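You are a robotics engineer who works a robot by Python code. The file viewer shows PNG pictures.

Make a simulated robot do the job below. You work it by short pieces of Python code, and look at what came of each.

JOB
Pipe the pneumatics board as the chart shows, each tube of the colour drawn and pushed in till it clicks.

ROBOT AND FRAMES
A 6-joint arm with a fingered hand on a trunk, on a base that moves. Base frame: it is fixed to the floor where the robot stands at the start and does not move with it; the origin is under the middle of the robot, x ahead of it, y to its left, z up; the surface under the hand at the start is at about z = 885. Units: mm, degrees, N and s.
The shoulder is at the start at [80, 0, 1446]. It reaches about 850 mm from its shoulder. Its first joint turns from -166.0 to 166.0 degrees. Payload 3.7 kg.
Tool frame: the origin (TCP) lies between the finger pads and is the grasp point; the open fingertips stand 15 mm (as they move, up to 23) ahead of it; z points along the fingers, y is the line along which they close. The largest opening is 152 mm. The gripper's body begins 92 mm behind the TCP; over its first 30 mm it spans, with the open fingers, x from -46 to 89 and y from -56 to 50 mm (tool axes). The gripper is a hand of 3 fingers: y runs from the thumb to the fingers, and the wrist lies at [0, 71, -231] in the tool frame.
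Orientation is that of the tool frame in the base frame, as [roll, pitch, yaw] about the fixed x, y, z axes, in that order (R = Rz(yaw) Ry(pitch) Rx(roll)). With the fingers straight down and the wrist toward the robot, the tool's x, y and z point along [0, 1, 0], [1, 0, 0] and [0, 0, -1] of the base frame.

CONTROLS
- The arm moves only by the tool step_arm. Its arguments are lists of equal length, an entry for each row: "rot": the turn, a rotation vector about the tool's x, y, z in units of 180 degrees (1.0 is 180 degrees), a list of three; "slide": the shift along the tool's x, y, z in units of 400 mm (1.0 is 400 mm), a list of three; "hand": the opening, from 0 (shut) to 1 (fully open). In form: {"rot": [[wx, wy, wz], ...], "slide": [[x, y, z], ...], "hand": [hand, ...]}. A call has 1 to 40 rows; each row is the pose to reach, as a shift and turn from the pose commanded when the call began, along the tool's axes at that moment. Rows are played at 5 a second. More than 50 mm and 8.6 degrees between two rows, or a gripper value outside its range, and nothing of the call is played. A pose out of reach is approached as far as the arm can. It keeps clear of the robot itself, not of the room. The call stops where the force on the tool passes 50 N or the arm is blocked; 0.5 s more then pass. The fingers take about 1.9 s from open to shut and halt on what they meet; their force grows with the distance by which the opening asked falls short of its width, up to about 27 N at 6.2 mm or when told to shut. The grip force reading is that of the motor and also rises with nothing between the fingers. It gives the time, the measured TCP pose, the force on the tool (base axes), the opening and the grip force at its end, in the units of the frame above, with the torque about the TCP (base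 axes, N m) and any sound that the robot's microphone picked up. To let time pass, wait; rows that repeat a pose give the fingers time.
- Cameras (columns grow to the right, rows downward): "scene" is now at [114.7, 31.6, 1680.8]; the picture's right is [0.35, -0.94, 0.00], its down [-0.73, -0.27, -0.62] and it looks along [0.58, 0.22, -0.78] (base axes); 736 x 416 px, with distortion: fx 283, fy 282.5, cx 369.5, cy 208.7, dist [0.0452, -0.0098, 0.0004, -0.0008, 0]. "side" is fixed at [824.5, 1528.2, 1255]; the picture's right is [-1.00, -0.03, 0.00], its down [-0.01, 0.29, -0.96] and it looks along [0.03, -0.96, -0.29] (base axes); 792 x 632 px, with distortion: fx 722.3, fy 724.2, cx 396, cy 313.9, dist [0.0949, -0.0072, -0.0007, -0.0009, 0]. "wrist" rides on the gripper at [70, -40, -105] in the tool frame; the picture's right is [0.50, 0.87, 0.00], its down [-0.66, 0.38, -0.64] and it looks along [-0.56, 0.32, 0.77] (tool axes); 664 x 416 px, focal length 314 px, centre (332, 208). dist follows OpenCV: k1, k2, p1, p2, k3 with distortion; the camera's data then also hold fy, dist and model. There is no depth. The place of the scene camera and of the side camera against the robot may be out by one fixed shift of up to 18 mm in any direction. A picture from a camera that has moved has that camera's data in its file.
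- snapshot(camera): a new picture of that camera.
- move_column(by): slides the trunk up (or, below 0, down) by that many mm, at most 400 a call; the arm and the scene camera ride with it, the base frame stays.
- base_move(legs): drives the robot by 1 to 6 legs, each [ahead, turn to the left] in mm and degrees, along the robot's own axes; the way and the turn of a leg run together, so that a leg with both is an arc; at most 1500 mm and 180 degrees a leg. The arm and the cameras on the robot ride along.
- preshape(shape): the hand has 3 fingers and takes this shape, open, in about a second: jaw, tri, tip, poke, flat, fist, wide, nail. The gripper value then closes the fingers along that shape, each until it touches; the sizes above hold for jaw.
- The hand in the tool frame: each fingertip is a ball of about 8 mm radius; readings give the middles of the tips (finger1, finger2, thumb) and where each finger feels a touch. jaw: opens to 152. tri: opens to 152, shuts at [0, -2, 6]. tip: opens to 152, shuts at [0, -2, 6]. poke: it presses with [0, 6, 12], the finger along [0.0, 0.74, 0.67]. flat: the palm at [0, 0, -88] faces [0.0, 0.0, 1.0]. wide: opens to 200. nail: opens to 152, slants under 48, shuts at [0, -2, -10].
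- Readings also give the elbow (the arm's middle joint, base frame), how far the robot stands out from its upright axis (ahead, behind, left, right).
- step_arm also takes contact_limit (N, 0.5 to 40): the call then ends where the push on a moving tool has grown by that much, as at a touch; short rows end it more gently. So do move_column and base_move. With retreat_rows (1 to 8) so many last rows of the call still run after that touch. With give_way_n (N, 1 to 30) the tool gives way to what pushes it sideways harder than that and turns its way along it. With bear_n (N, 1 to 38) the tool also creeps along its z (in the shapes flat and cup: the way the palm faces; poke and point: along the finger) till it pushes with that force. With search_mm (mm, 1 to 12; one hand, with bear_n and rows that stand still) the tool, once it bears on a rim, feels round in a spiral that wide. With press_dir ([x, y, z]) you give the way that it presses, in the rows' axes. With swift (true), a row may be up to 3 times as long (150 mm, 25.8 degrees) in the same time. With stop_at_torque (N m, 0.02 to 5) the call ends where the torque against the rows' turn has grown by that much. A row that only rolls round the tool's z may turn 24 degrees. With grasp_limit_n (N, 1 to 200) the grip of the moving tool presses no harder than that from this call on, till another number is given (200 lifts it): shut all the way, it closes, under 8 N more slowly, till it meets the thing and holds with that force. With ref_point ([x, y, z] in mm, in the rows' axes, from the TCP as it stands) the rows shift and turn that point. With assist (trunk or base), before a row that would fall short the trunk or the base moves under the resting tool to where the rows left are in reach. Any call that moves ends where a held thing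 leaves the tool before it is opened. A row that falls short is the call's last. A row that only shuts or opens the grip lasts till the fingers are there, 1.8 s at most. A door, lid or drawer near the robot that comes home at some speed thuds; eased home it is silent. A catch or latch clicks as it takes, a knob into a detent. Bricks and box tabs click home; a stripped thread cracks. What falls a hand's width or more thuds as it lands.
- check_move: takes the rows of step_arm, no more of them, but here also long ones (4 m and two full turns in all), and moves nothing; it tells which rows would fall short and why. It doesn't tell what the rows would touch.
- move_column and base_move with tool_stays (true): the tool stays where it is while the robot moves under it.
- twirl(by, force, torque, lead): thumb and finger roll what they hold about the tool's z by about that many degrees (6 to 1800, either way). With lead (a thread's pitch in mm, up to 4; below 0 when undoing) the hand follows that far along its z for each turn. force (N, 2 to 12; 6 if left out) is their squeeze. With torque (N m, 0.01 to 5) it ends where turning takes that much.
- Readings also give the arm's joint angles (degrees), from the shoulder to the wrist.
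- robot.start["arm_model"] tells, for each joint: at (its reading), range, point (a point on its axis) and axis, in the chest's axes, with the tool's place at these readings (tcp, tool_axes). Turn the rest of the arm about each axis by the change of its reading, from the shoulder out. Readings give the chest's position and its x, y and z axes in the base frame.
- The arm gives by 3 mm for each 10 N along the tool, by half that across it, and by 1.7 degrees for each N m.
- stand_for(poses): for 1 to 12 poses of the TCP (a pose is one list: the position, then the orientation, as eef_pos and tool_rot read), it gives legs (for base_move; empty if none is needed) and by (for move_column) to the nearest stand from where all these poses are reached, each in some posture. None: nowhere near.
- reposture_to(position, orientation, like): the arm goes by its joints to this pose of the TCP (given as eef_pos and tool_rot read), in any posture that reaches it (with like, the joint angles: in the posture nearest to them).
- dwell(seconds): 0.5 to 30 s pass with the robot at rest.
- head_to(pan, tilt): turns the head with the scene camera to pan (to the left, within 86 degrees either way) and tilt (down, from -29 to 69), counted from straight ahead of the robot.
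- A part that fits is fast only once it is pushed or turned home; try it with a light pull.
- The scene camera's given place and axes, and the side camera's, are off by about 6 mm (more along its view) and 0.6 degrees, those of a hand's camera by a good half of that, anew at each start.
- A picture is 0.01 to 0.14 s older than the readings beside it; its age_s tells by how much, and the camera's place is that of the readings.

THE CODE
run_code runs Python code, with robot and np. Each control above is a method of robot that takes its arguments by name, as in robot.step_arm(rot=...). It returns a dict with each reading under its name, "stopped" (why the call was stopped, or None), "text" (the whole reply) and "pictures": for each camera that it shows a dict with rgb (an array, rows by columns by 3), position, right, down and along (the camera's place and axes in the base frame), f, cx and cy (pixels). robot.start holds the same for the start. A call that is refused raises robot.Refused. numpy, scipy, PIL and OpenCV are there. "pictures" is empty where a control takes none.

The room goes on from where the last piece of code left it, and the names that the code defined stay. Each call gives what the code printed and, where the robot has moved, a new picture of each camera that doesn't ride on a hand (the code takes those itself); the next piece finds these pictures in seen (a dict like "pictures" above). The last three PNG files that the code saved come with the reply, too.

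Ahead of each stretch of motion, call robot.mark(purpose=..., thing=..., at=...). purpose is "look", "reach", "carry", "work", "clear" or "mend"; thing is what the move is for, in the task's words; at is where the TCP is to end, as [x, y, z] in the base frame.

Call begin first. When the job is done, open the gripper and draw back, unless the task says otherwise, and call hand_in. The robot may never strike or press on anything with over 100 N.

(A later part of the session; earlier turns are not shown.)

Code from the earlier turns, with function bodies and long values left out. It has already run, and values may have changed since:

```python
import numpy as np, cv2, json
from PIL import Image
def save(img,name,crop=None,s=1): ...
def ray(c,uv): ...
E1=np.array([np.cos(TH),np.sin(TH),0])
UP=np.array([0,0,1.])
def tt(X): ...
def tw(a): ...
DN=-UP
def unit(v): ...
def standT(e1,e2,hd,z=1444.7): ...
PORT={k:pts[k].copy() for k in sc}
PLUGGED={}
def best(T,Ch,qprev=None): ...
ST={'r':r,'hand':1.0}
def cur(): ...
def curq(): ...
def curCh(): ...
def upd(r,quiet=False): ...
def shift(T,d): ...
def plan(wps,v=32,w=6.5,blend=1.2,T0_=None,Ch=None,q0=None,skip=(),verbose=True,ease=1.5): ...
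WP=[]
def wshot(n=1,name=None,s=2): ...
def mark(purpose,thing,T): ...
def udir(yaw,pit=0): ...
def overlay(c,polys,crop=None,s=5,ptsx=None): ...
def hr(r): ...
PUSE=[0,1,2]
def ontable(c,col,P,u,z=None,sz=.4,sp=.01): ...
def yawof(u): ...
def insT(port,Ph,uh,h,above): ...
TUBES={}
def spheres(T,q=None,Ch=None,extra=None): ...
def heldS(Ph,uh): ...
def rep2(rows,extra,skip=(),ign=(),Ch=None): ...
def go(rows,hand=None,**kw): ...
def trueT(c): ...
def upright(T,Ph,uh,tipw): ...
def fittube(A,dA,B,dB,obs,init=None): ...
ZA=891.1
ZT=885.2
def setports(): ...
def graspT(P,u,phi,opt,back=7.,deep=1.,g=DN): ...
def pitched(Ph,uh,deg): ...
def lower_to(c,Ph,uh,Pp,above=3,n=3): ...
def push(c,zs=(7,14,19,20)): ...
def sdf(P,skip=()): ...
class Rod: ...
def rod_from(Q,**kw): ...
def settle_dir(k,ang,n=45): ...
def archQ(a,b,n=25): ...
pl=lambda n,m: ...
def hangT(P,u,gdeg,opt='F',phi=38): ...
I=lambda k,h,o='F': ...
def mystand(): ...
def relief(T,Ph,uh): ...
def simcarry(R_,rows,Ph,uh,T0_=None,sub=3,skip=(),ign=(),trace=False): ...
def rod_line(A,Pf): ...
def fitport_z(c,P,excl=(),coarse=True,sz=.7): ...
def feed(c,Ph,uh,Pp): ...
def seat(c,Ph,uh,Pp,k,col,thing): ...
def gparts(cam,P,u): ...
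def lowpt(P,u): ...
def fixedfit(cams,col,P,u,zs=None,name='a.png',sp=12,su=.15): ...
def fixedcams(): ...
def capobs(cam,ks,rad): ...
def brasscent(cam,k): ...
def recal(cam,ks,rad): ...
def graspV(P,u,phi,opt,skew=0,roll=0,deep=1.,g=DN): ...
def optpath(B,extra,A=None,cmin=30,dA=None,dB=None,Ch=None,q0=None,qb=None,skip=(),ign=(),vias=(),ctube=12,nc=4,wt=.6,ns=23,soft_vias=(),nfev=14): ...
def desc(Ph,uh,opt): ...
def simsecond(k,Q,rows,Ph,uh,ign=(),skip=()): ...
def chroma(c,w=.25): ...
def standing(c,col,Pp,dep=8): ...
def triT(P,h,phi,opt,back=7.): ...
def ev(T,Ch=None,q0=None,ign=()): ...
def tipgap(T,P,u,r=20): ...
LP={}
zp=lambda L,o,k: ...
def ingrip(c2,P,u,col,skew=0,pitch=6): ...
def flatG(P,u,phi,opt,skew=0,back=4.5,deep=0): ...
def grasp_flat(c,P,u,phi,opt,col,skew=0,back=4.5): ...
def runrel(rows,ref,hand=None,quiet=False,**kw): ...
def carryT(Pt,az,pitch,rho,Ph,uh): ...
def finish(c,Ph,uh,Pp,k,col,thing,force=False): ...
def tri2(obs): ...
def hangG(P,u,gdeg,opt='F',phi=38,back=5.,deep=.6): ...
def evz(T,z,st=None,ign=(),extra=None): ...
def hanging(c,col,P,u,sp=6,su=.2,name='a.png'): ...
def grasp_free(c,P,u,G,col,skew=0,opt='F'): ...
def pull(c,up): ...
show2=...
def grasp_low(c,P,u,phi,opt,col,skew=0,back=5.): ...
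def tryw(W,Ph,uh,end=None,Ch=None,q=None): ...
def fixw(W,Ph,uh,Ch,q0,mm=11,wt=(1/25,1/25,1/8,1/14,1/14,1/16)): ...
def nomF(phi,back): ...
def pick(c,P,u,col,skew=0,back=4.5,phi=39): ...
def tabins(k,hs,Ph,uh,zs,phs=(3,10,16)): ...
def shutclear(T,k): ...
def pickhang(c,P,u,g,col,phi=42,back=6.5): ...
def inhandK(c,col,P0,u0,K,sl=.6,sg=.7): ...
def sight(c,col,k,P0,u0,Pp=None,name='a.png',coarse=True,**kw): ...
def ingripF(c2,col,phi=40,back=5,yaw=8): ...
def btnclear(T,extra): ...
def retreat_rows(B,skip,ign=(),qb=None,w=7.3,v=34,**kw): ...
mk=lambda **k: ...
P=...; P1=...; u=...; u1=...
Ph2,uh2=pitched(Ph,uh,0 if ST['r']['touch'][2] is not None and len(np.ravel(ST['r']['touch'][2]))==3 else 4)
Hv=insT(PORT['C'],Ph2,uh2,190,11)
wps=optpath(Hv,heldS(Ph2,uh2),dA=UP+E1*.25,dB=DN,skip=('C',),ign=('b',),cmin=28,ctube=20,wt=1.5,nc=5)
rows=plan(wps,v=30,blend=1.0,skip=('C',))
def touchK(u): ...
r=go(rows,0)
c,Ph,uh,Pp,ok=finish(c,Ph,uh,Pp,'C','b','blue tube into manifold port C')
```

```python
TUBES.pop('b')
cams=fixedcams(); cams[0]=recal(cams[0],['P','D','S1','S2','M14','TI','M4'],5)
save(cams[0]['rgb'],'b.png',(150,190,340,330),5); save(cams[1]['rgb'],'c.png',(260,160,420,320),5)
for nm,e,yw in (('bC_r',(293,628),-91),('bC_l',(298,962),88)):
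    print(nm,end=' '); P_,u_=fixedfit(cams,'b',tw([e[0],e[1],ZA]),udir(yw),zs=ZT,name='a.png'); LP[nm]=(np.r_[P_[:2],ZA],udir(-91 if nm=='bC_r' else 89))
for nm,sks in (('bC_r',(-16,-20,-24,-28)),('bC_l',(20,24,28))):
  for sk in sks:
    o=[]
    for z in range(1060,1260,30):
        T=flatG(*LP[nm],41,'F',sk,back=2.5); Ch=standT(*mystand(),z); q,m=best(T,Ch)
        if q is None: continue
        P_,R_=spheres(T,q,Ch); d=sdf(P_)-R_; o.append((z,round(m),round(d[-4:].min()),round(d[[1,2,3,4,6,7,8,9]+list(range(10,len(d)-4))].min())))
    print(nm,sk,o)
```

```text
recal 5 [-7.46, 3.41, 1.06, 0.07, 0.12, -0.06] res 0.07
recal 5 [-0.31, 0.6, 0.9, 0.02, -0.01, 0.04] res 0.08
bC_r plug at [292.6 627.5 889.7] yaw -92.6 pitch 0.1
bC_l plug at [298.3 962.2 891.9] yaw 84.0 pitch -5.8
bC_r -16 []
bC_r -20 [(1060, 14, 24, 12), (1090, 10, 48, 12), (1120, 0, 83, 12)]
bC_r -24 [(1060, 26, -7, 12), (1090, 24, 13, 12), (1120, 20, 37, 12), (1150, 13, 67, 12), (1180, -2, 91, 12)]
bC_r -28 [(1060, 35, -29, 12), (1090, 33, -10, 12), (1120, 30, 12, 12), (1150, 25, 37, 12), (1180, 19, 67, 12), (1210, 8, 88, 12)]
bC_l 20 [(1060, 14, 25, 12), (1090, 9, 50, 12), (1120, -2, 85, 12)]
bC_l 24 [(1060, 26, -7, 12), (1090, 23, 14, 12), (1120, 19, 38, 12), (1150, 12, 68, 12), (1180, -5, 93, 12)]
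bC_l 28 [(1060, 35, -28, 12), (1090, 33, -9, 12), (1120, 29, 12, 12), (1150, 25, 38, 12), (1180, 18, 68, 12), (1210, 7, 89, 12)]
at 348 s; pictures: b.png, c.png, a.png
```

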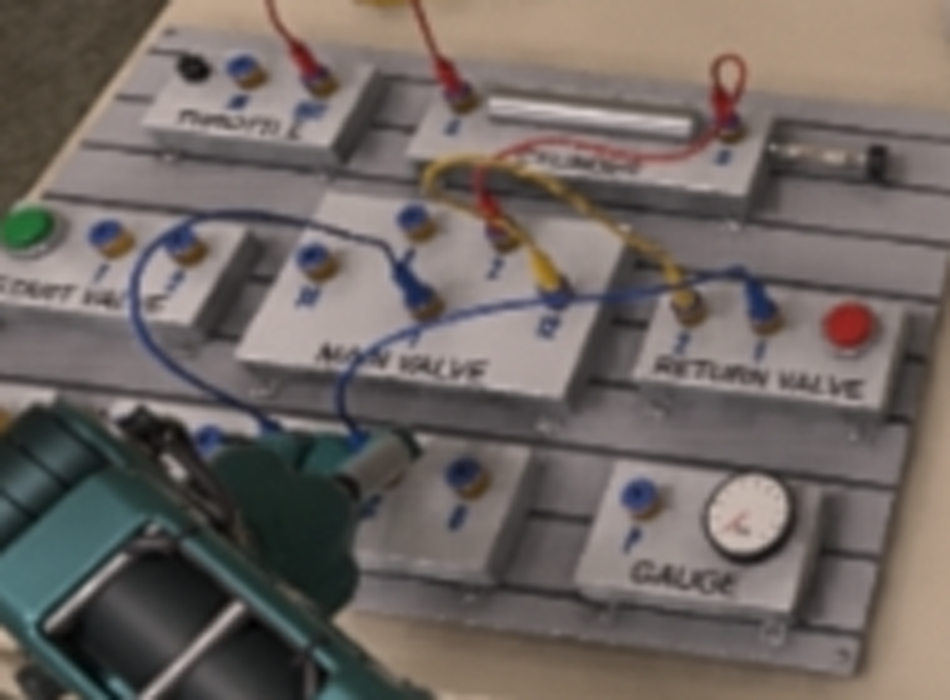

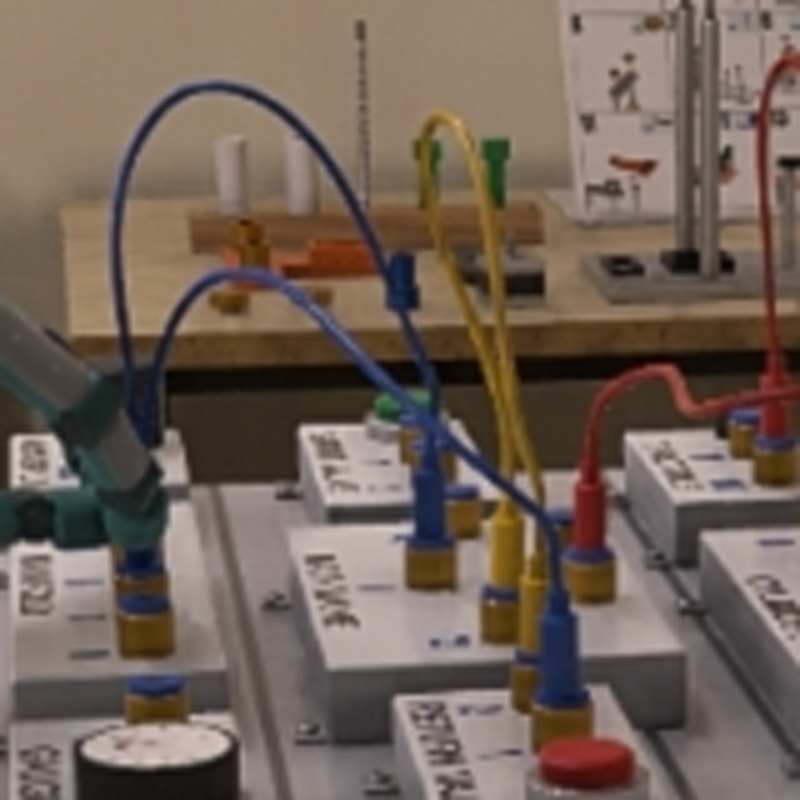

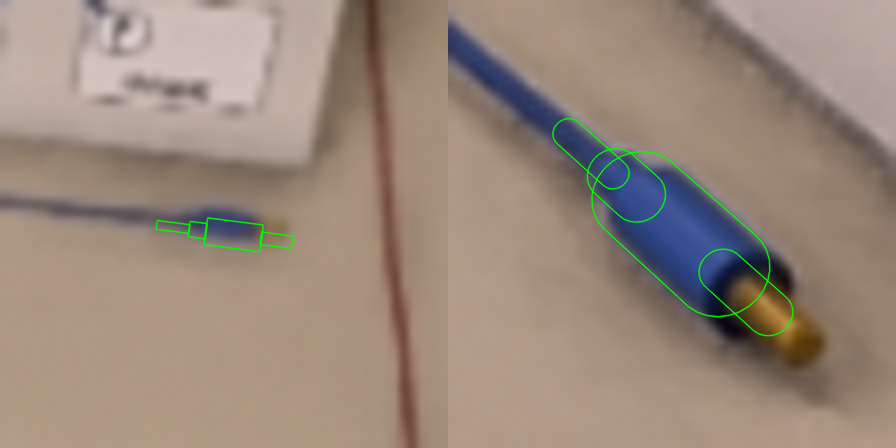

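```python
ps=zp([(750,280),(735,270),(680,283),(600,297),(520,303),(440,318),(375,345),(343,385),(348,425)],(150,190),5)
pd=zp([(553,560),(540,520),(490,475),(420,415),(350,345),(290,290),(240,273),(190,295),(160,350),(150,410)],(260,160),5)
TUBES['b2']=fittube(PORT['R1']+UP*31,UP,PORT['C']+UP*31,UP,[(cams[0],ps),(cams[1],pd)])
tabins('P',(-140,-130,-120,-110,-60,-45,-30,0),*nomF(42,4),(1400,1440,1472),(8,13,18))
tabins('D',(165,180,195,210),*nomF(40,5),(1400,1440,1472),(-3,3,8))
for e2 in (400,430,460,490):
    print(e2,[(z,[evz(hangG(tw([755.,e2,752]),udir(0,88),g),z) for g in (165,180,195)]) for z in (1400,1440,1472)])
```

```text
tube [[523, 523, 974], [535, 507, 1000], [557, 481, 1017], [576, 453, 1034], [590, 421, 1046], [609, 388, 1048], [622, 357, 1034], [635, 341, 1004]] len 292 cost 14
P -140 ['c5(10) t81', 'c1(10) t83', 'c-1(11) t85'] [(1400, 0), (1440, 8), (1472, 15)]
P -130 ['c5(10) t76', 'c1(10) t78', 'c-2(12) t80'] [(1400, -1), (1440, 8), (1472, 15)]
P -120 ['c-1(11) t70', 'c-1(11) t73', 'c-3(12) t75'] [(1400, -1), (1440, 8), (1472, 15)]
P -110 ['c-7(11) t61', 'c-12(11) t65', 'c-12(11) t68'] [(1400, -1), (1440, 7), (1472, 14)]
P -60 ['c0(11) t20', 'c0(11) t21', 'c-1(10) t23'] [(1400, -1), (1440, 7), (1472, 13)]
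P -45 ['c6(10) t10', 'c2(10) t10', 'c0(10) t10'] [(1400, 1), (1440, 9), (1472, 16)]
P -30 ['c10(10) t-3', 'c2(31) t-9', 'c-7(31) t-15'] [(1400, 5), (1440, 8), (1472, -99)]
P 0 ['c1(14) t-17', 'c-2(14) t-13', 'c-10(33) t-16'] [(1400, -99), (1440, -99), (1472, -99)]
D 165 ['c5(0) t1', 'c4(0) t3', 'c4(0) t4'] [(1400, 0), (1440, 8), (1472, 14)]
D 180 ['c7(0) t9', 'c8(0) t12', 'c8(10) t13'] [(1400, -4), (1440, 4), (1472, 10)]
D 195 ['c13(0) t16', 'c11(10) t18', 'c8(10) t19'] [(1400, -7), (1440, 1), (1472, 7)]
D 210 ['c16(10) t23', 'c11(10) t26', 'c8(10) t27'] [(1400, -9), (1440, -2), (1472, 5)]
400 [(1400, ['m21 c36', 'm33 c45', 'm36 c35']), (1440, [None, 'm9 c45', 'm23 c35']), (1472, [None, None, None])]
430 [(1400, ['m34 c36', 'm36 c45', 'm33 c35']), (1440, ['m12 c36', 'm26 c45', 'm34 c35']), (1472, [None, None, 'm16 c35'])]
460 [(1400, ['m36 c36', 'm33 c45', 'm31 c35']), (1440, ['m27 c36', 'm36 c45', 'm42 c35']), (1472, ['m0 c36', 'm19 c45', 'm28 c35'])]
490 [(1400, ['m33 c36', 'm32 c45', 'm30 c35']), (1440, ['m37 c36', 'm42 c45', 'm40 c35']), (1472, ['m21 c36', 'm30 c45', 'm37 c35'])]
at 348 s; pictures: none, as the robot has not moved
```

```python
PUSE[:]=[0,1,2]; Pn,un=ontable(WP[49],'b',LP['bC_l'][0],udir(89)); show2(WP[49],Pn,un)
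skw=111.5-yawof(un); G=flatG(Pn,un,41,'F',skw,back=2.5); zc=1108; dz=curCh()[2,3]-zc; B=shift(G,UP*(16+dz)); print(skw,dz,ev(G,shift(curCh(),DN*dz),q0=best(B,curCh())[0]))
rows=retreat_rows(B,('C',),qb=best(B,curCh())[0],cmin=60,ctube=35,v=42)
```

```text
plug at [294.8 962.6 891. ] yaw 89.4 pitch -0.0 err 0.19 n 109
22.050332189205932 363.29999999999995 ('m12 c17 t188', [-3, 66, 33, -86, -71, -99])
rows 39 min margin 7@4 min clear 25@0 max dq 10 max step [46.2  8. ] end q [  -3   66   36  -85  -72 -102]
 path [[654, 342, 962], [690, 353, 987], [525, 381, 1060], [360, 470, 1162], [255, 593, 1273], [247, 678, 1294], [257, 795, 1293], [277, 889, 1287], [295, 958, 1283]]
 clear [10, 15, 20, 32, 35, 37, 42, 40, 57, 57, 58, 75, 92, 115, 133, 147, 165, 191, 191, 194, 202, 210, 214, 218, 220, 219, 219, 219, 220, 221, 223, 226, 229, 232, 233, 232, 232, 233, 234, 235, 236]
 tubes [8, 8, 9, 18, 24, 29, 23, -5, 4, 9, -3, 23, -2, 11, 31, 65, 99, 134, 162, 182, 198, 211, 219, 229, 242, 259, 279, 303, 326, 350, 363, 376, 386, 388, 389, 390, 391, 391, 390, 390, 390]
at 348 s; pictures: a.png
```

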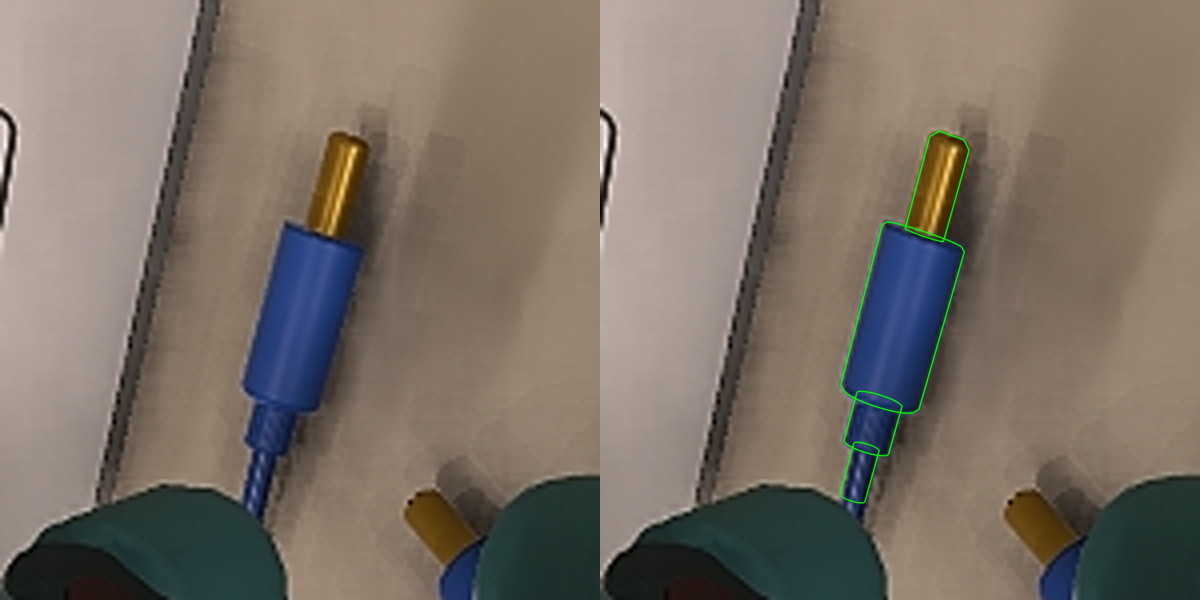

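```python
skw=112.5-yawof(un); G=flatG(Pn,un,41,'F',skw,back=2.5); B=shift(G,UP*(16+dz))
rows=retreat_rows(B,('C',),qb=best(B,curCh())[0],cmin=55,ctube=35,v=42,wt=3.5,ns=33,soft_vias=[(.2,tw([680,470,1030])),(.45,tw([540,660,1110])),(.75,tw([390,840,1220]))],nfev=25)
```

```text
rows 27 min margin 7@9 min clear 25@0 max dq 7 max step [41.6  7.3] end q [  -3   64   39  -84  -71 -104]
 path [[654, 342, 962], [684, 347, 996], [676, 394, 1033], [594, 502, 1080], [500, 621, 1125], [409, 748, 1180], [337, 870, 1238], [295, 958, 1283]]
 clear [10, 15, 20, 33, 43, 52, 60, 62, 69, 83, 89, 103, 103, 103, 107, 119, 133, 154, 183, 211, 242, 250, 242, 236, 233, 231, 232, 235, 236]
 tubes [8, 8, 9, 18, 25, 32, 39, 42, 40, 38, 38, 34, 40, 49, 70, 87, 113, 144, 150, 159, 179, 205, 236, 269, 301, 329, 359, 385, 391]
at 348 s; pictures: none, as the robot has not moved
```

```python
mark('clear','blue tube, seated in manifold port C',rows[3])
mark('reach','blue tube (for gauge P to manifold D)',G)
r=go(rows,[hr(16),hr(18)]+[hr(22)]*(len(rows)-2))
if r and not r['stopped']:
    r=upd(robot.move_column(by=-(cur()[2,3]-G[2,3]-18)))
    c=wshot(3); P,u=ontable(c,'b',Pn,un); show2(c,P,u)
```

```text
t 354.3 stop: None | tbl [ 295.6  958.6 1283.8] F [0.1 0.1 0. ] open 28.4 grip 0.0 q [  -3   64   39  -84  -71 -104] zc 1471.2
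    fingertips: [[20.7, 11.5, 5.8], [-18.8, 11.1, 6.1], [0.4, -23.2, 5.5]]
    joints allow a turn about the tool's z of: [10.0, -40.0]
t 359.0 stop: None | tbl [295.8 958.7 921.6] F [-0.4 -0.1  0.6] open 28.4 grip 0.0 q [  -2   64   40  -84  -71 -105] zc 1108.5
    fingertips: [[20.7, 11.5, 5.8], [-18.8, 11.1, 6.1], [0.4, -23.2, 5.5]]
wrist picture 95
plug at [294.5 962.2 890.9] yaw 90.3 pitch 0.2 err 0.28 n 97
at 359 s; pictures: scene, side, a.png
```

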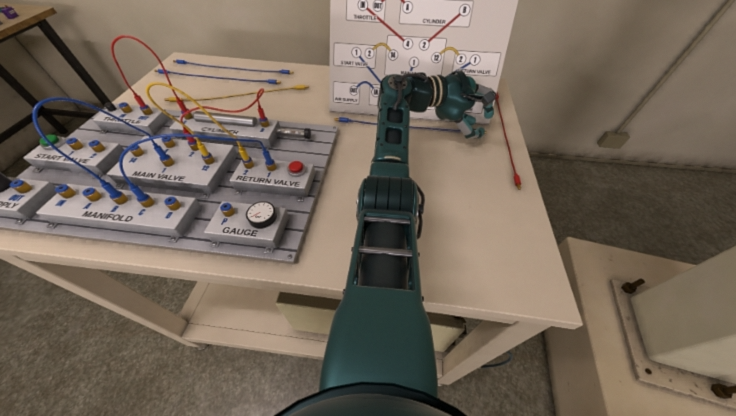

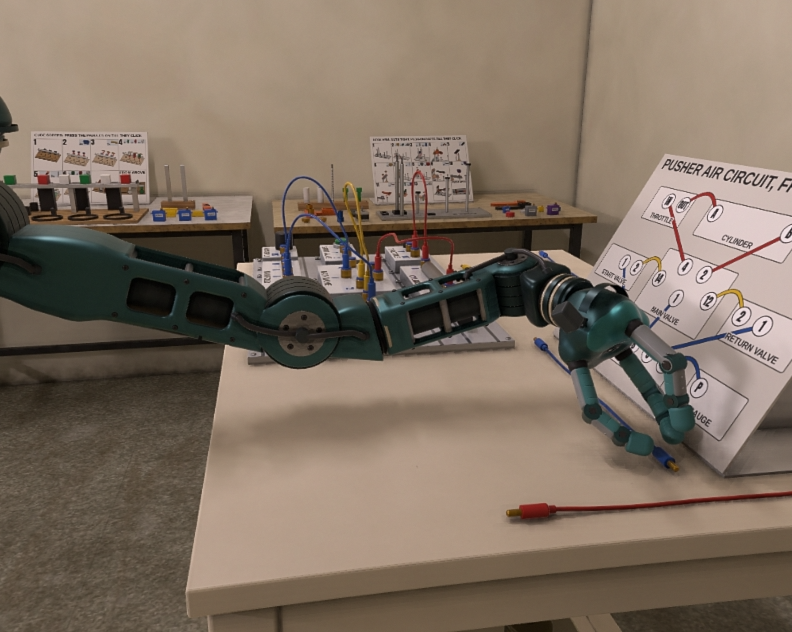

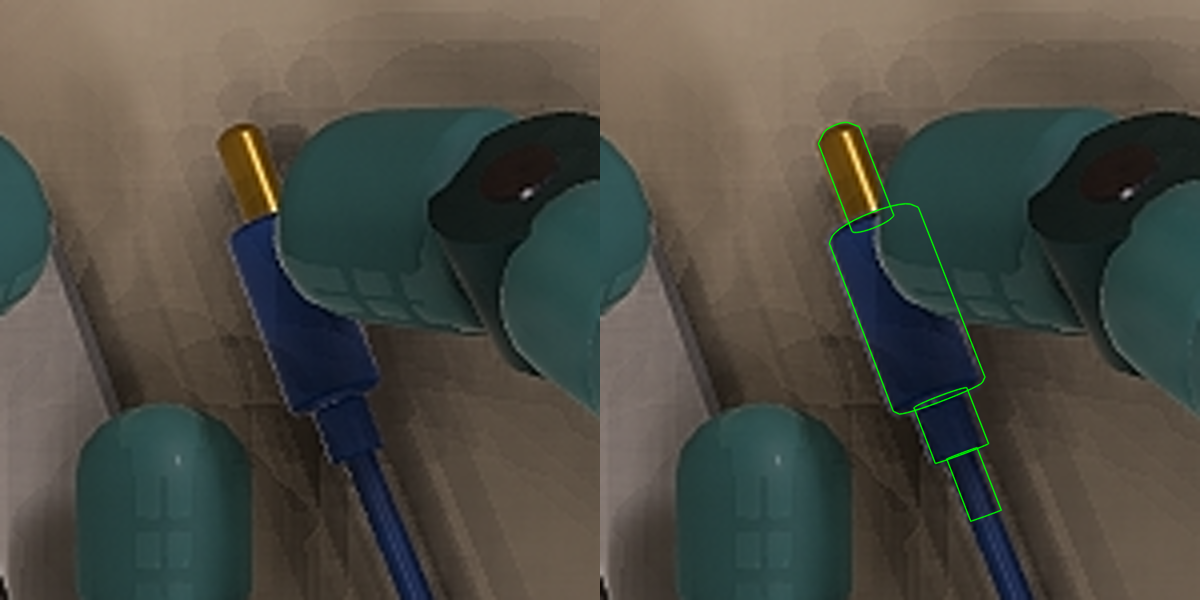

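```python
u=udir(89.7)
c,Ph,uh=pick(c,P,u,'b',22.3,3.0,41)
```

```text
('m13 c17 t188', [-3, 65, 34, -86, -71, -100])
t 361.5 stop: None | tbl [295.4 957.4 901.6] F [-0.2  0.   2.5] open 14.8 grip 26.8 q [ -3  65  34 -86 -71 -99] zc 1108.6
    mean force: [-0.4, 0.67, 1.39]
    fingertips: [[9.1, 5.8, 4.0], [-9.7, 5.2, 3.7], [-0.3, 0.5, -2.6]]
    touch: [[5.4, 6.6, 4.5], [-4.8, 7.2, 3.9], -]
    joints allow a turn about the tool's z of: [0.0, -40.0]
wrist picture 96
in hand P [1.8 4.5 9.7] u [0.064, -0.635, 0.77] phi 39.6 tip [  3.4 -11.2  28.7] err 0.11 n 55 [0.3 0.2 0.5 0.7 0.5]
in hand P [ 1.6  4.6 10.1] u [0.068, -0.64, 0.765] tip [  3.3 -11.1  29. ] err 0.11 n 54 [0.3 0.2 0.5 0.7 0.5]
skew -3.9 phi 39.9 lat -1.1 back 2.6 deep 2.5
at 362 s; pictures: scene, side, a.png
```

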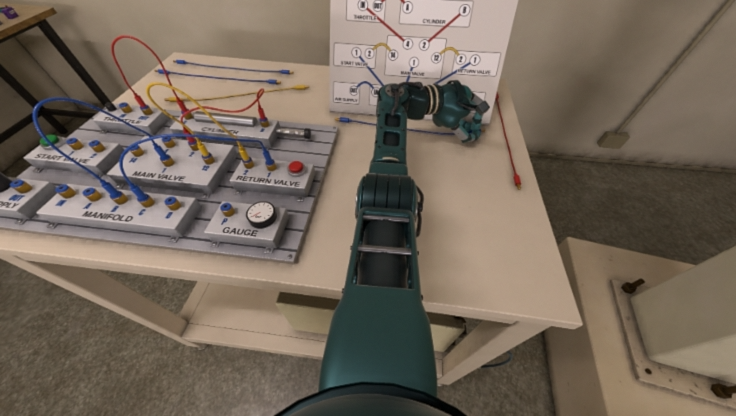

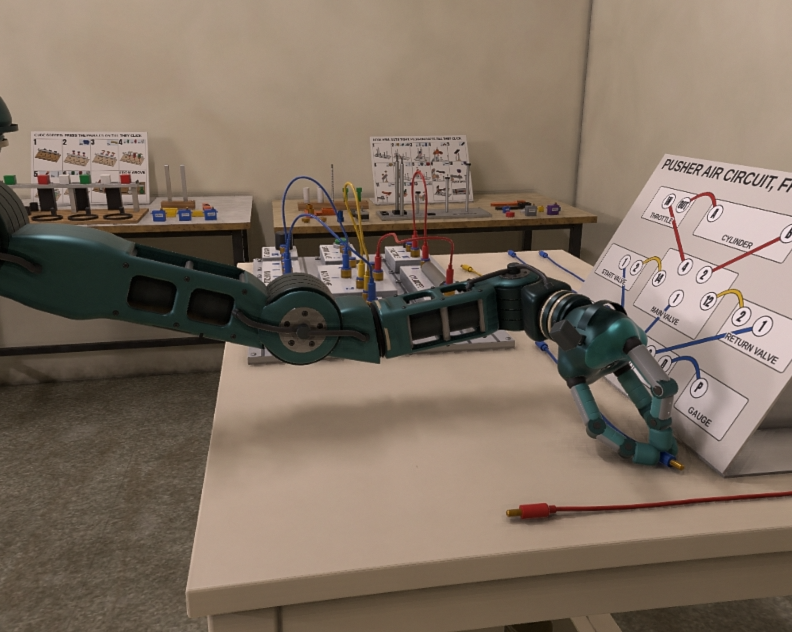

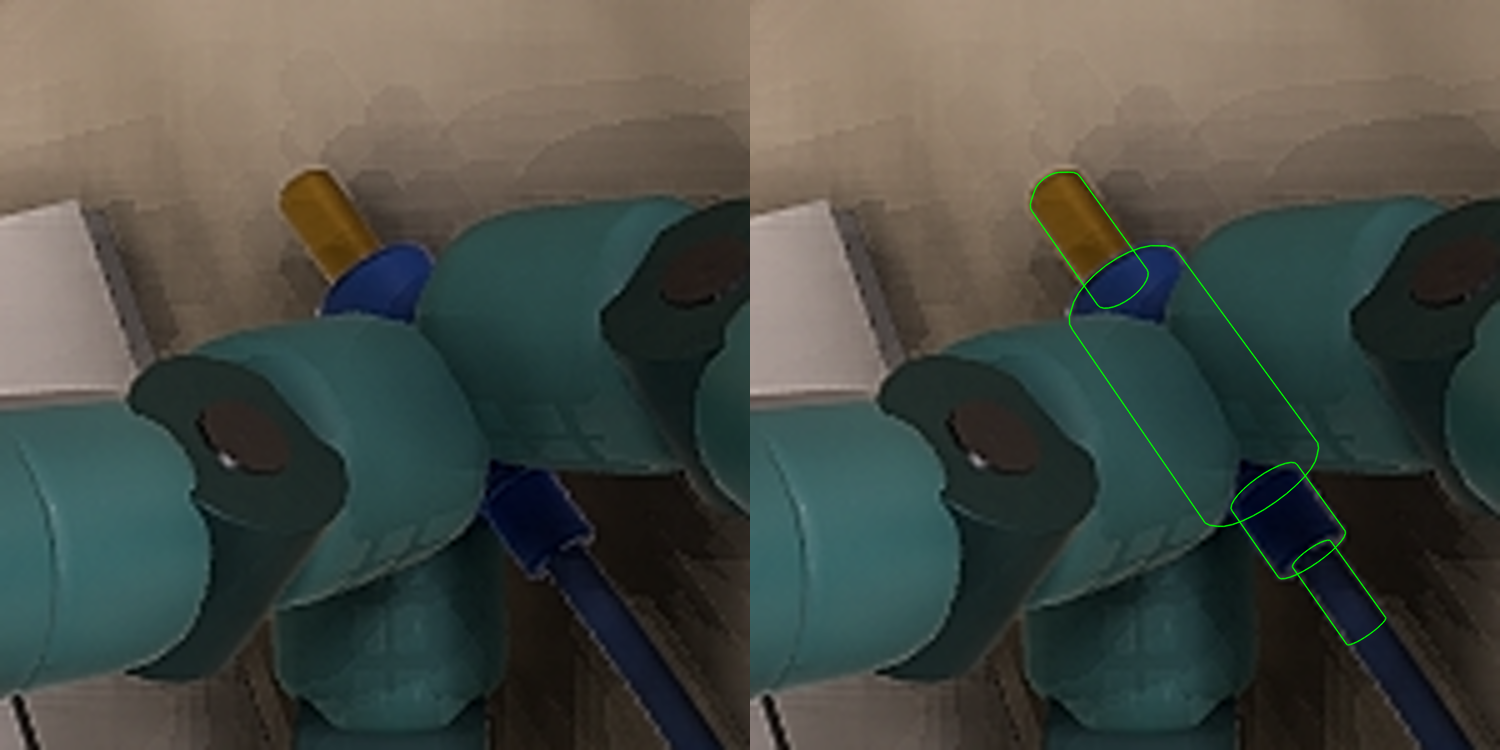

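```python
Ph2,uh2=pitched(Ph,uh,14)
dz=1472-curCh()[2,3]; Ch2=shift(curCh(),UP*dz); T1=shift(cur(),UP*dz); Hv=insT(PORT['P'],Ph2,uh2,-48,11)
W=[((400,840,1275),-45,12,-20),((540,670,1285),-2,22,-48),((680,510,1245),22,28,-66),((715,468,1160),16,32,-62),((700,476,1065),6,50,-55),((658,485,1008),0,77,-48)]
W2=fixw(W,Ph2,uh2,Ch2,curq(),mm=7,wt=(1/8,1/20,1/6,1/8,1/14,1/20)); Ts=tryw(W2,Ph2,uh2,Hv,Ch2)
mk=lambda **k:plan([(T,'J',(44,44,38,26,30,30)[i]) for i,T in enumerate(Ts)]+[(Hv,'J',20)],w=7.5,blend=1.5,skip=('P',),**k)
rows=mk(T0_=T1,Ch=Ch2); rep2(rows,heldS(Ph2,uh2),skip=('P',))
A,dA=relief(cur(),Ph,uh); R_=rod_line(A,LP['bC_r'][0]); R_=simcarry(R_,[shift(cur(),UP*dz*t) for t in np.arange(1,11)/10]+rows,Ph2,uh2,skip=('P',)); print(R_.txt())
print([tt(X[-1]).round().astype(int).tolist() for X in R_.tr[2::2]])
```

```text
((400.0, 840.0, 1275.0), -45.0, 12.0, -20.0) ([-2, 42, 109, -34, -90, -145], 25)
((539.0, 670.0, 1285.0), -0.0, 22.0, -50.0) ([2, 30, 140, 17, -108, -131], 7)
((676.0, 503.0, 1244.0), 33.0, 34.0, -68.0) ([-18, 20, 140, 28, -107, -117], 7)
((714.0, 462.0, 1160.0), 18.0, 39.0, -57.0) ([-39, 9, 140, -2, -100, -114], 7)
((700.0, 476.0, 1065.0), 6.0, 50.0, -55.0) ([-38, 2, 126, -5, -92, -105], 21)
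((658.0, 485.0, 1008.0), 0.0, 77.0, -48.0) ([-26, 19, 92, 9, -99, -109], 16)
end ([-23, 28, 66, 15, -95, -113], 20)
rows 35 min margin 7@20 min clear 23@34 max dq 13 max step [41.7  7.5] end q [ -23   28   66   15  -95 -113]
 path [[296, 957, 1265], [358, 885, 1268], [438, 767, 1283], [564, 628, 1281], [675, 498, 1233], [699, 474, 1113], [652, 488, 1010]]
 clear [224, 228, 236, 247, 262, 278, 297, 314, 325, 334, 347, 358, 346, 334, 318, 300, 287, 279, 278, 280, 273, 252, 230, 210, 189, 163, 133, 106, 84, 66, 51, 37, 27, 24, 23]
 tubes [376, 381, 393, 409, 422, 426, 414, 402, 386, 369, 350, 334, 319, 297, 272, 242, 215, 193, 183, 178, 172, 162, 153, 141, 125, 111, 98, 84, 71, 61, 48, 29, 17, 13, 13]
[750. 483. 768.] yaw -2 pitch 87 top 1018
[[291, 629, 891], [295, 666, 888], [302, 727, 888], [313, 860, 892], [317, 890, 927], [329, 876, 928], [364, 837, 938], [416, 799, 954], [466, 767, 965], [509, 729, 970], [564, 696, 978], [626, 664, 980], [670, 623, 970], [716, 582, 960], [755, 548, 940], [783, 515, 902], [800, 494, 855], [797, 487, 804], [780, 483, 769], [756, 483, 754], [748, 483, 747], [751, 483, 744]]
at 362 s; pictures: none, as the robot has not moved
```

```python
mark('carry','blue tube to gauge port P',Hv)
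r=upd(robot.move_column(by=dz))
if r['gripper_force']>20 and r['touch'][0] is not None and not r['stopped']:
    rows=mk(); r=go(rows,0)
    if r and not r['stopped']:
        c=wshot(3); Ph,uh,Pp=sight(c,'b','P',Ph2,uh2)
        B=upright(trueT(c),Ph,uh,Pp); print('h',yawof(B[:3,2]),[(ev(shift(B,DN*z)),shutclear(shift(B,DN*z),'P')) for z in (14,20)])
```

```text
t 366.7 stop: None | tbl [ 295.6  957.6 1264. ] F [0.3 0.  0.7] open 14.7 grip 26.7 q [  -3   65   34  -86  -71 -100] zc 1469.5
    fingertips: [[9.1, 5.8, 4.0], [-9.7, 5.2, 3.7], [-0.3, 0.5, -2.6]]
    touch: [[5.0, 4.9, 4.9], [-4.6, 6.8, 4.2], -]
rows 35 min margin 6@20 min clear 23@34 max dq 12 max step [41.7  7.5] end q [ -23   28   67   15  -96 -112]
t 372.9 stop: stopped in row 28: the held thing left the tool; the commanded pose is now the measured one | tbl [ 701.5  472.2 1112.4] F [-0.5 -0.4  0.3] open 14.1 grip 26.9 q [ -38    5  132   -3  -96 -108] zc 1471.1
    fingertips: [[9.7, 4.9, 4.3], [-9.7, 5.2, 3.7], [0.8, -0.3, -2.9]]
    touch: [[5.1, 6.0, 5.6], [-4.7, 5.6, 7.0], -]
    joints allow a turn about the tool's z of: [20.0, -60.0]
    stopped in row 28: the held thing left the tool; the commanded pose is now the measured one
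at 373 s; pictures: scene, side
```

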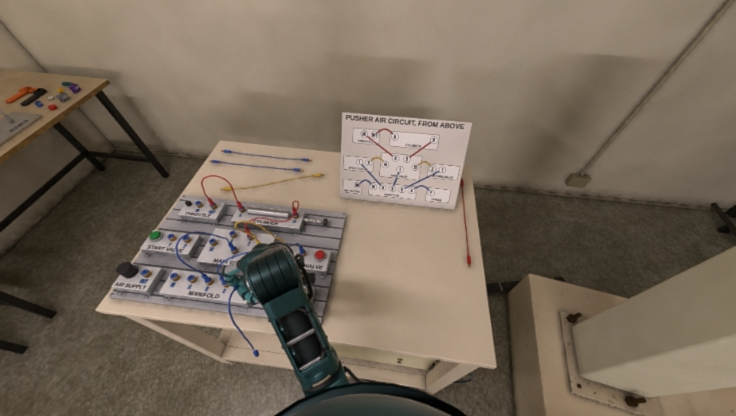

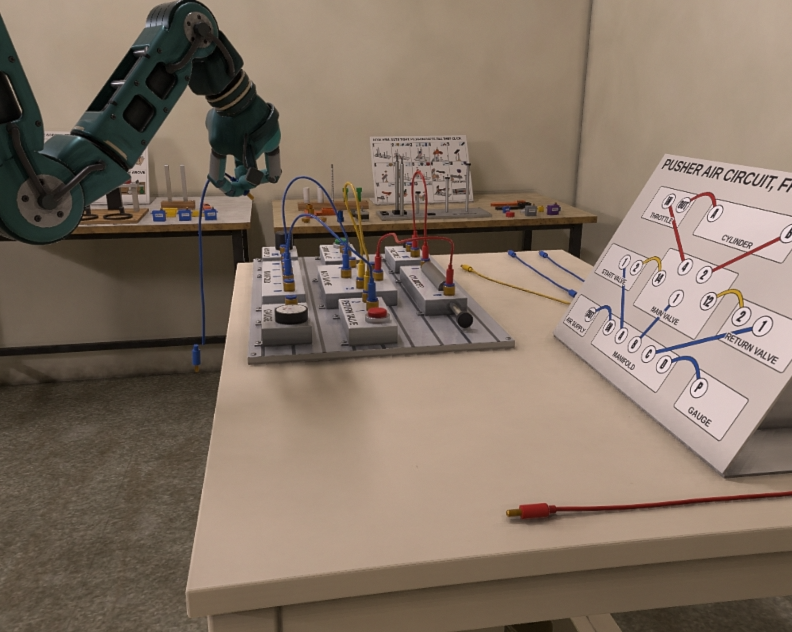

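```python
c=wshot(2); Ph,uh=ingripF(c,'b',52,3)
Ph2,uh2=pitched(Ph,uh,1.5); Hv=insT(PORT['P'],Ph2,uh2,-48,11)
Ts=tryw([((698,476,1060),6,54,-55),((658,485,1008),0,78,-48)],Ph2,uh2,Hv)
rows=plan([(T,'J',30) for T in Ts]+[(Hv,'J',20)],w=7.5,blend=1.3,skip=('P',)); rep2(rows,heldS(Ph2,uh2),skip=('P',))
if abs(Ph[0])<2.5 and ST['r']['gripper_force']>20:
    r=go(rows,0)
    if r and not r['stopped']:
        c=wshot(3); Ph,uh,Pp=sight(c,'b','P',Ph2,uh2,name='b.png')
        B=upright(trueT(c),Ph,uh,Pp); print('h',yawof(B[:3,2]),[(ev(shift(B,DN*z)),shutclear(shift(B,DN*z),'P')) for z in (14,20)])
```

```text
wrist picture 97
in hand P [ 1.6  4.  10.5] u [-0.012, -0.728, 0.685] phi 46.7 tip [  1.3 -14.   27.4] err 0.25 n 57 [0.3 0.2 0.5 1.  0.8]
in hand P [ 1.2  4.1 11.1] u [-0.008, -0.732, 0.681] tip [  1.  -13.9  27.9] err 0.20 n 56 [0.3 0.2 0.5 0.9 0.7]
skew 0.5 phi 47.1 lat -1.2 back 3.8 deep 1.9
((698, 476, 1060), 6, 54, -55) ([-40, 5, 125, -11, -100, -98], 15)
((658, 485, 1008), 0, 78, -48) ([-29, 20, 93, 3, -105, -103], 10)
end ([-25, 28, 70, 8, -101, -106], 14)
rows 10 min margin 11@5 min clear 23@9 max dq 12 max step [26.7  7.5] end q [ -25   28   70    8 -101 -106]
 path [[701, 473, 1111], [699, 475, 1099], [695, 480, 1079], [685, 483, 1055], [672, 485, 1035], [659, 488, 1021], [647, 492, 1006], [639, 493, 992], [635, 494, 984], [634, 495, 983]]
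 clear [160, 148, 127, 101, 80, 63, 46, 31, 24, 23]
 tubes [109, 106, 100, 88, 74, 57, 36, 19, 11, 10]
t 381.1 stop: None | tbl [633.4 496.4 981.5] F [-0.9 -0.2  0.4] open 14.1 grip 27.1 q [ -25   28   69    8 -100 -106] zc 1471.0
    fingertips: [[9.7, 4.9, 4.3], [-10.0, 4.5, 3.8], [-0.2, -0.1, -2.3]]
    touch: [[4.8, 7.0, 6.6], [-4.6, 7.0, 7.7], -]
    joints allow a turn about the tool's z of: [60.0, -70.0]
wrist picture 98
in hand P [ 1.2  4.  11.3] u [-0.013, -0.748, 0.663] phi 48.4 tip [  0.9 -14.4  27.6] err 0.19 n 56 [0.3 0.2 0.4 0.9 0.7]
in hand P [ 0.6  4.4 12.2] u [0.002, -0.763, 0.646] tip [  0.7 -14.4  28.1] err 0.18 n 54 [0.3 0.2 0.5 1.  0.8]
skew -0.1 phi 49.8 lat -0.6 back 4.3 deep 0.7
port [641.4 490.1 942.6] map [642.5 487.3 942.7] err 0.10 n 145 | tip-port [-0.6 -0.6  9.2] tilt [-0.6  1.2]
h -48.128293642317956 [(('m20 c17 t14', [-24, 29, 63, 9, -95, -108]), 'shut c12(46) thumb [18.0, 12.0, 13.0, 21.0] t14'), (('m21 c12 t14', [-24, 29, 61, 9, -93, -108]), 'shut c10(46) thumb [15.0, 10.0, 11.0, 18.0] t14')]
at 381 s; pictures: scene, side, a.png, b.png
```

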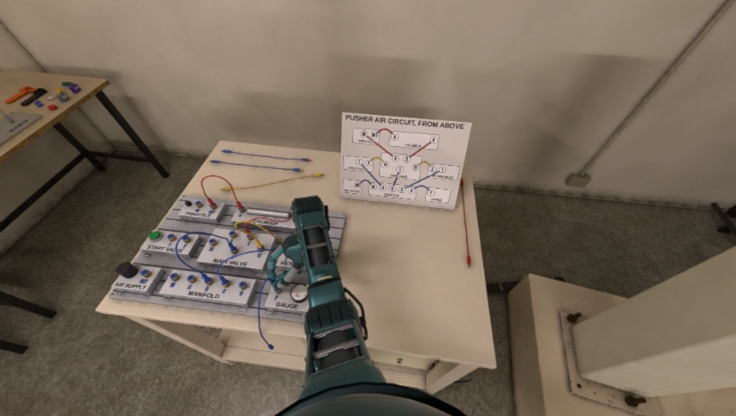

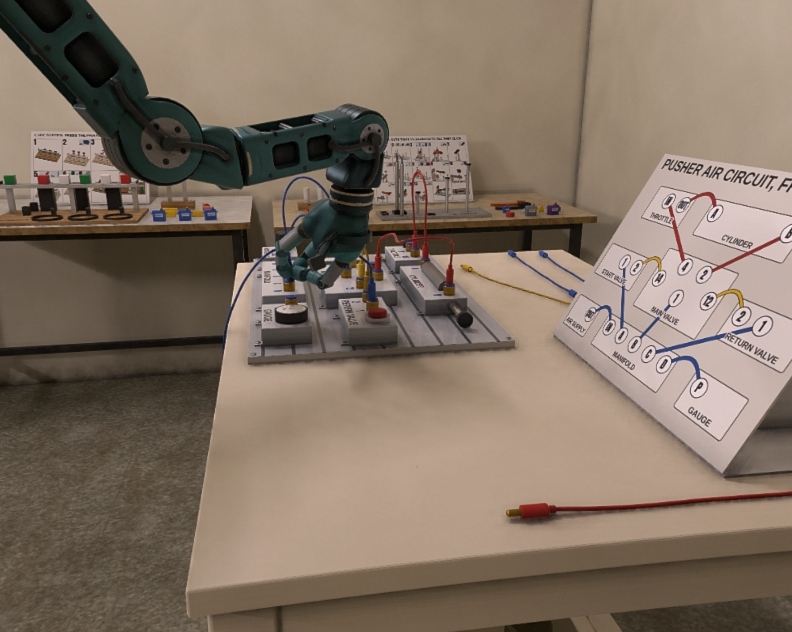

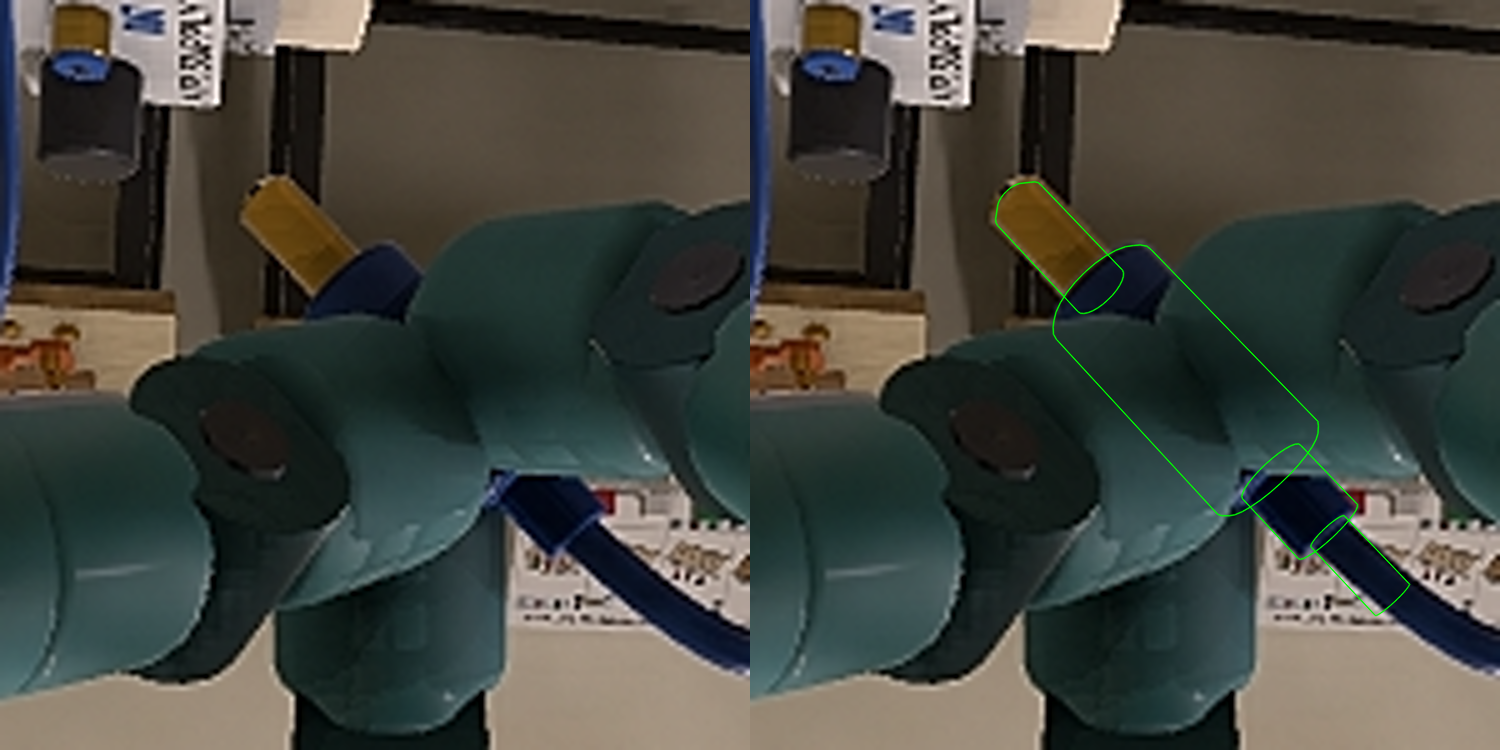

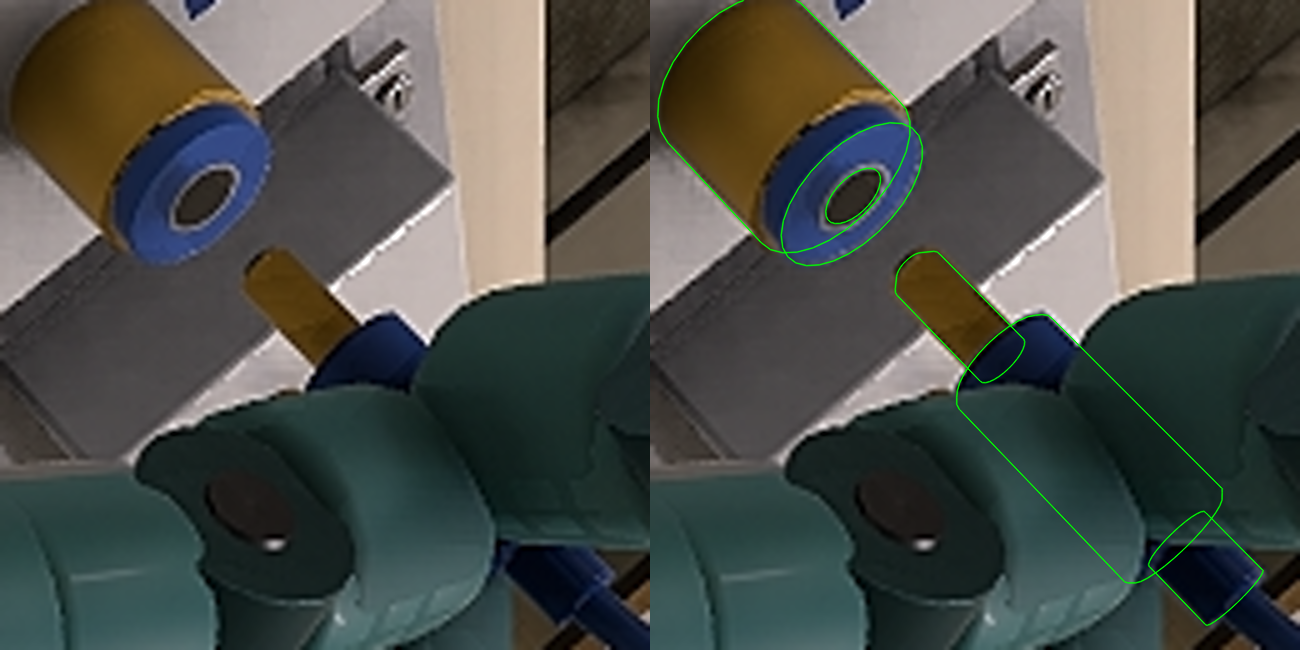

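```python
PUSHD=18.5
def seat(c,Ph,uh,Pp,k,col,thing):
    mark('work',thing,Pp+UP*18)
    c,dep=feed(c,Ph,uh,Pp); ims=[overlay(c,[],(250,90,400,240),3)]; ok=False
    if 4<dep<9.5:
        z0=trueT(c)[2,3]; c,r=push(c,(7,14,PUSHD-.8,PUSHD)); ims.append(overlay(c,[],(250,90,400,240),3))
        if 'snap' in r['text'] or 'click' in r['text']:
            defl=PUSHD-(z0-trueT(c)[2,3]); c,r=pull(c,defl+5); ims.append(overlay(c,[],(250,90,400,240),3)); ok=True; PLUGGED[k]=col
    Image.fromarray(np.concatenate(ims,1)).save('b.png'); return c,ok
c,Ph,uh,Pp,ok=finish(c,Ph,uh,Pp,'P','b','blue tube into gauge port P')
```

```text
t 383.4 stop: stopped in row 9: the force on the tool changed by as much as was asked; the commanded pose now lies on the row's line, as far along as the tool got | tbl [633.8 496.4 963.6] F [ 0.3 -0.7 -0.9] open 14.1 grip 27.1 q [ -24   28   65   10  -96 -107] zc 1470.9
    fingertips: [[8.7, 4.4, 4.2], [-10.2, 5.4, 4.6], [0.0, -0.4, -3.4]]
    touch: [[5.6, 7.2, 7.4], [-4.7, 6.5, 8.4], -]
    joints allow a turn about the tool's z of: [50.0, -60.0]
    stopped in row 9: the force on the tool changed by as much as was asked; the commanded pose now lies on the row's line, as far along as the tool got
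wrist picture 99
stem depth about 7.5
t 384.5 stop: None | tbl [632.7 496.9 954. ] F [ 1.6  1.9 17. ] open 14.5 grip 27.2 q [ -24   29   60   10  -93 -108] zc 1469.7
    fingertips: [[9.9, 5.5, 4.4], [-10.2, 5.4, 4.6], [0.0, -0.4, -3.4]]
    touch: [[5.0, 7.6, 9.0], [-5.2, 6.8, 7.7], -]
    joints allow a turn about the tool's z of: [40.0, -60.0]
    heard: snap
wrist picture 100
moved [  0.2   1.1 -11.2]
t 385.6 stop: None | tbl [633.8 495.9 955.6] F [ 0.6  0.6 -5.5] open 14.0 grip 26.6 q [ -24   29   63    9  -95 -107] zc 1470.7
    fingertips: [[9.9, 5.5, 4.4], [-10.2, 5.4, 4.6], [0.0, -0.4, -3.4]]
    touch: [[4.4, 6.7, 9.3], [-5.2, 6.9, 8.6], -]
    joints allow a turn about the tool's z of: [40.0, -60.0]
wrist picture 101
moved [0.4 0.1 1.7]
seated True
at 386 s; pictures: scene, side, b.png
```

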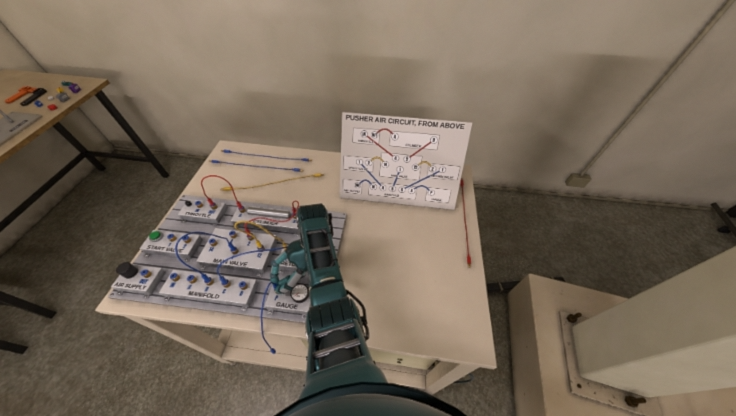

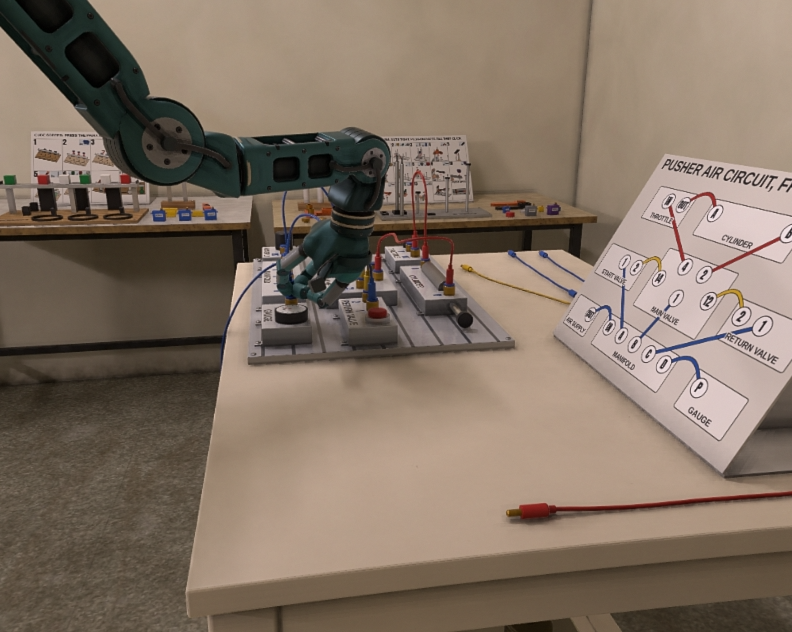

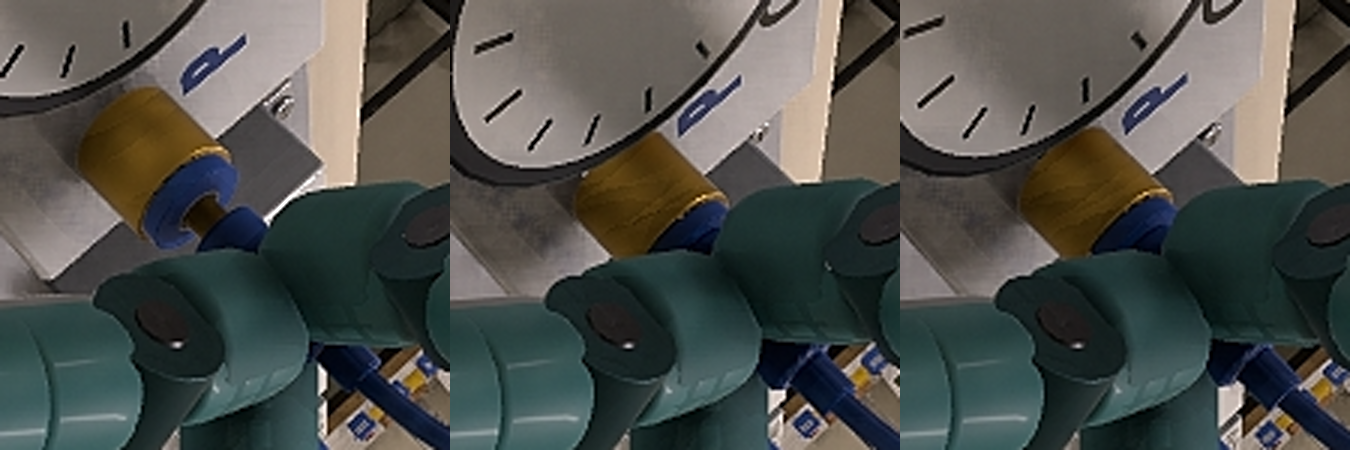

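```python
cams=fixedcams(); cams[0]=recal(cams[0],['SUP','IN','A','S1','S2','M14','TI','D'],5)
save(cams[0]['rgb'],'b.png',(225,260,325,370),8); save(cams[1]['rgb'],'c.png',(200,230,330,400),5)
p0,d=ray(cams[0],(273.3,351)); d=d[0]
for z in (730,745,760,775): print(tt(p0+d*(z-p0[2])/d[2]))
R_=settle_dir('P',-6); print(R_.txt())
```

```text
recal 7 [-6.79, 4.7, 2.36, 0.06, 0.13, -0.08] res 0.07
recal 7 [-0.26, 0.1, 0.83, 0.02, -0.02, 0.01] res 0.07
[757.4 461.  730. ]
[759.9 465.8 745. ]
[762.4 470.6 760. ]
[764.8 475.4 775. ]
[750. 476. 751.] yaw -6 pitch 88 top 997
at 388 s; pictures: b.png, c.png
```

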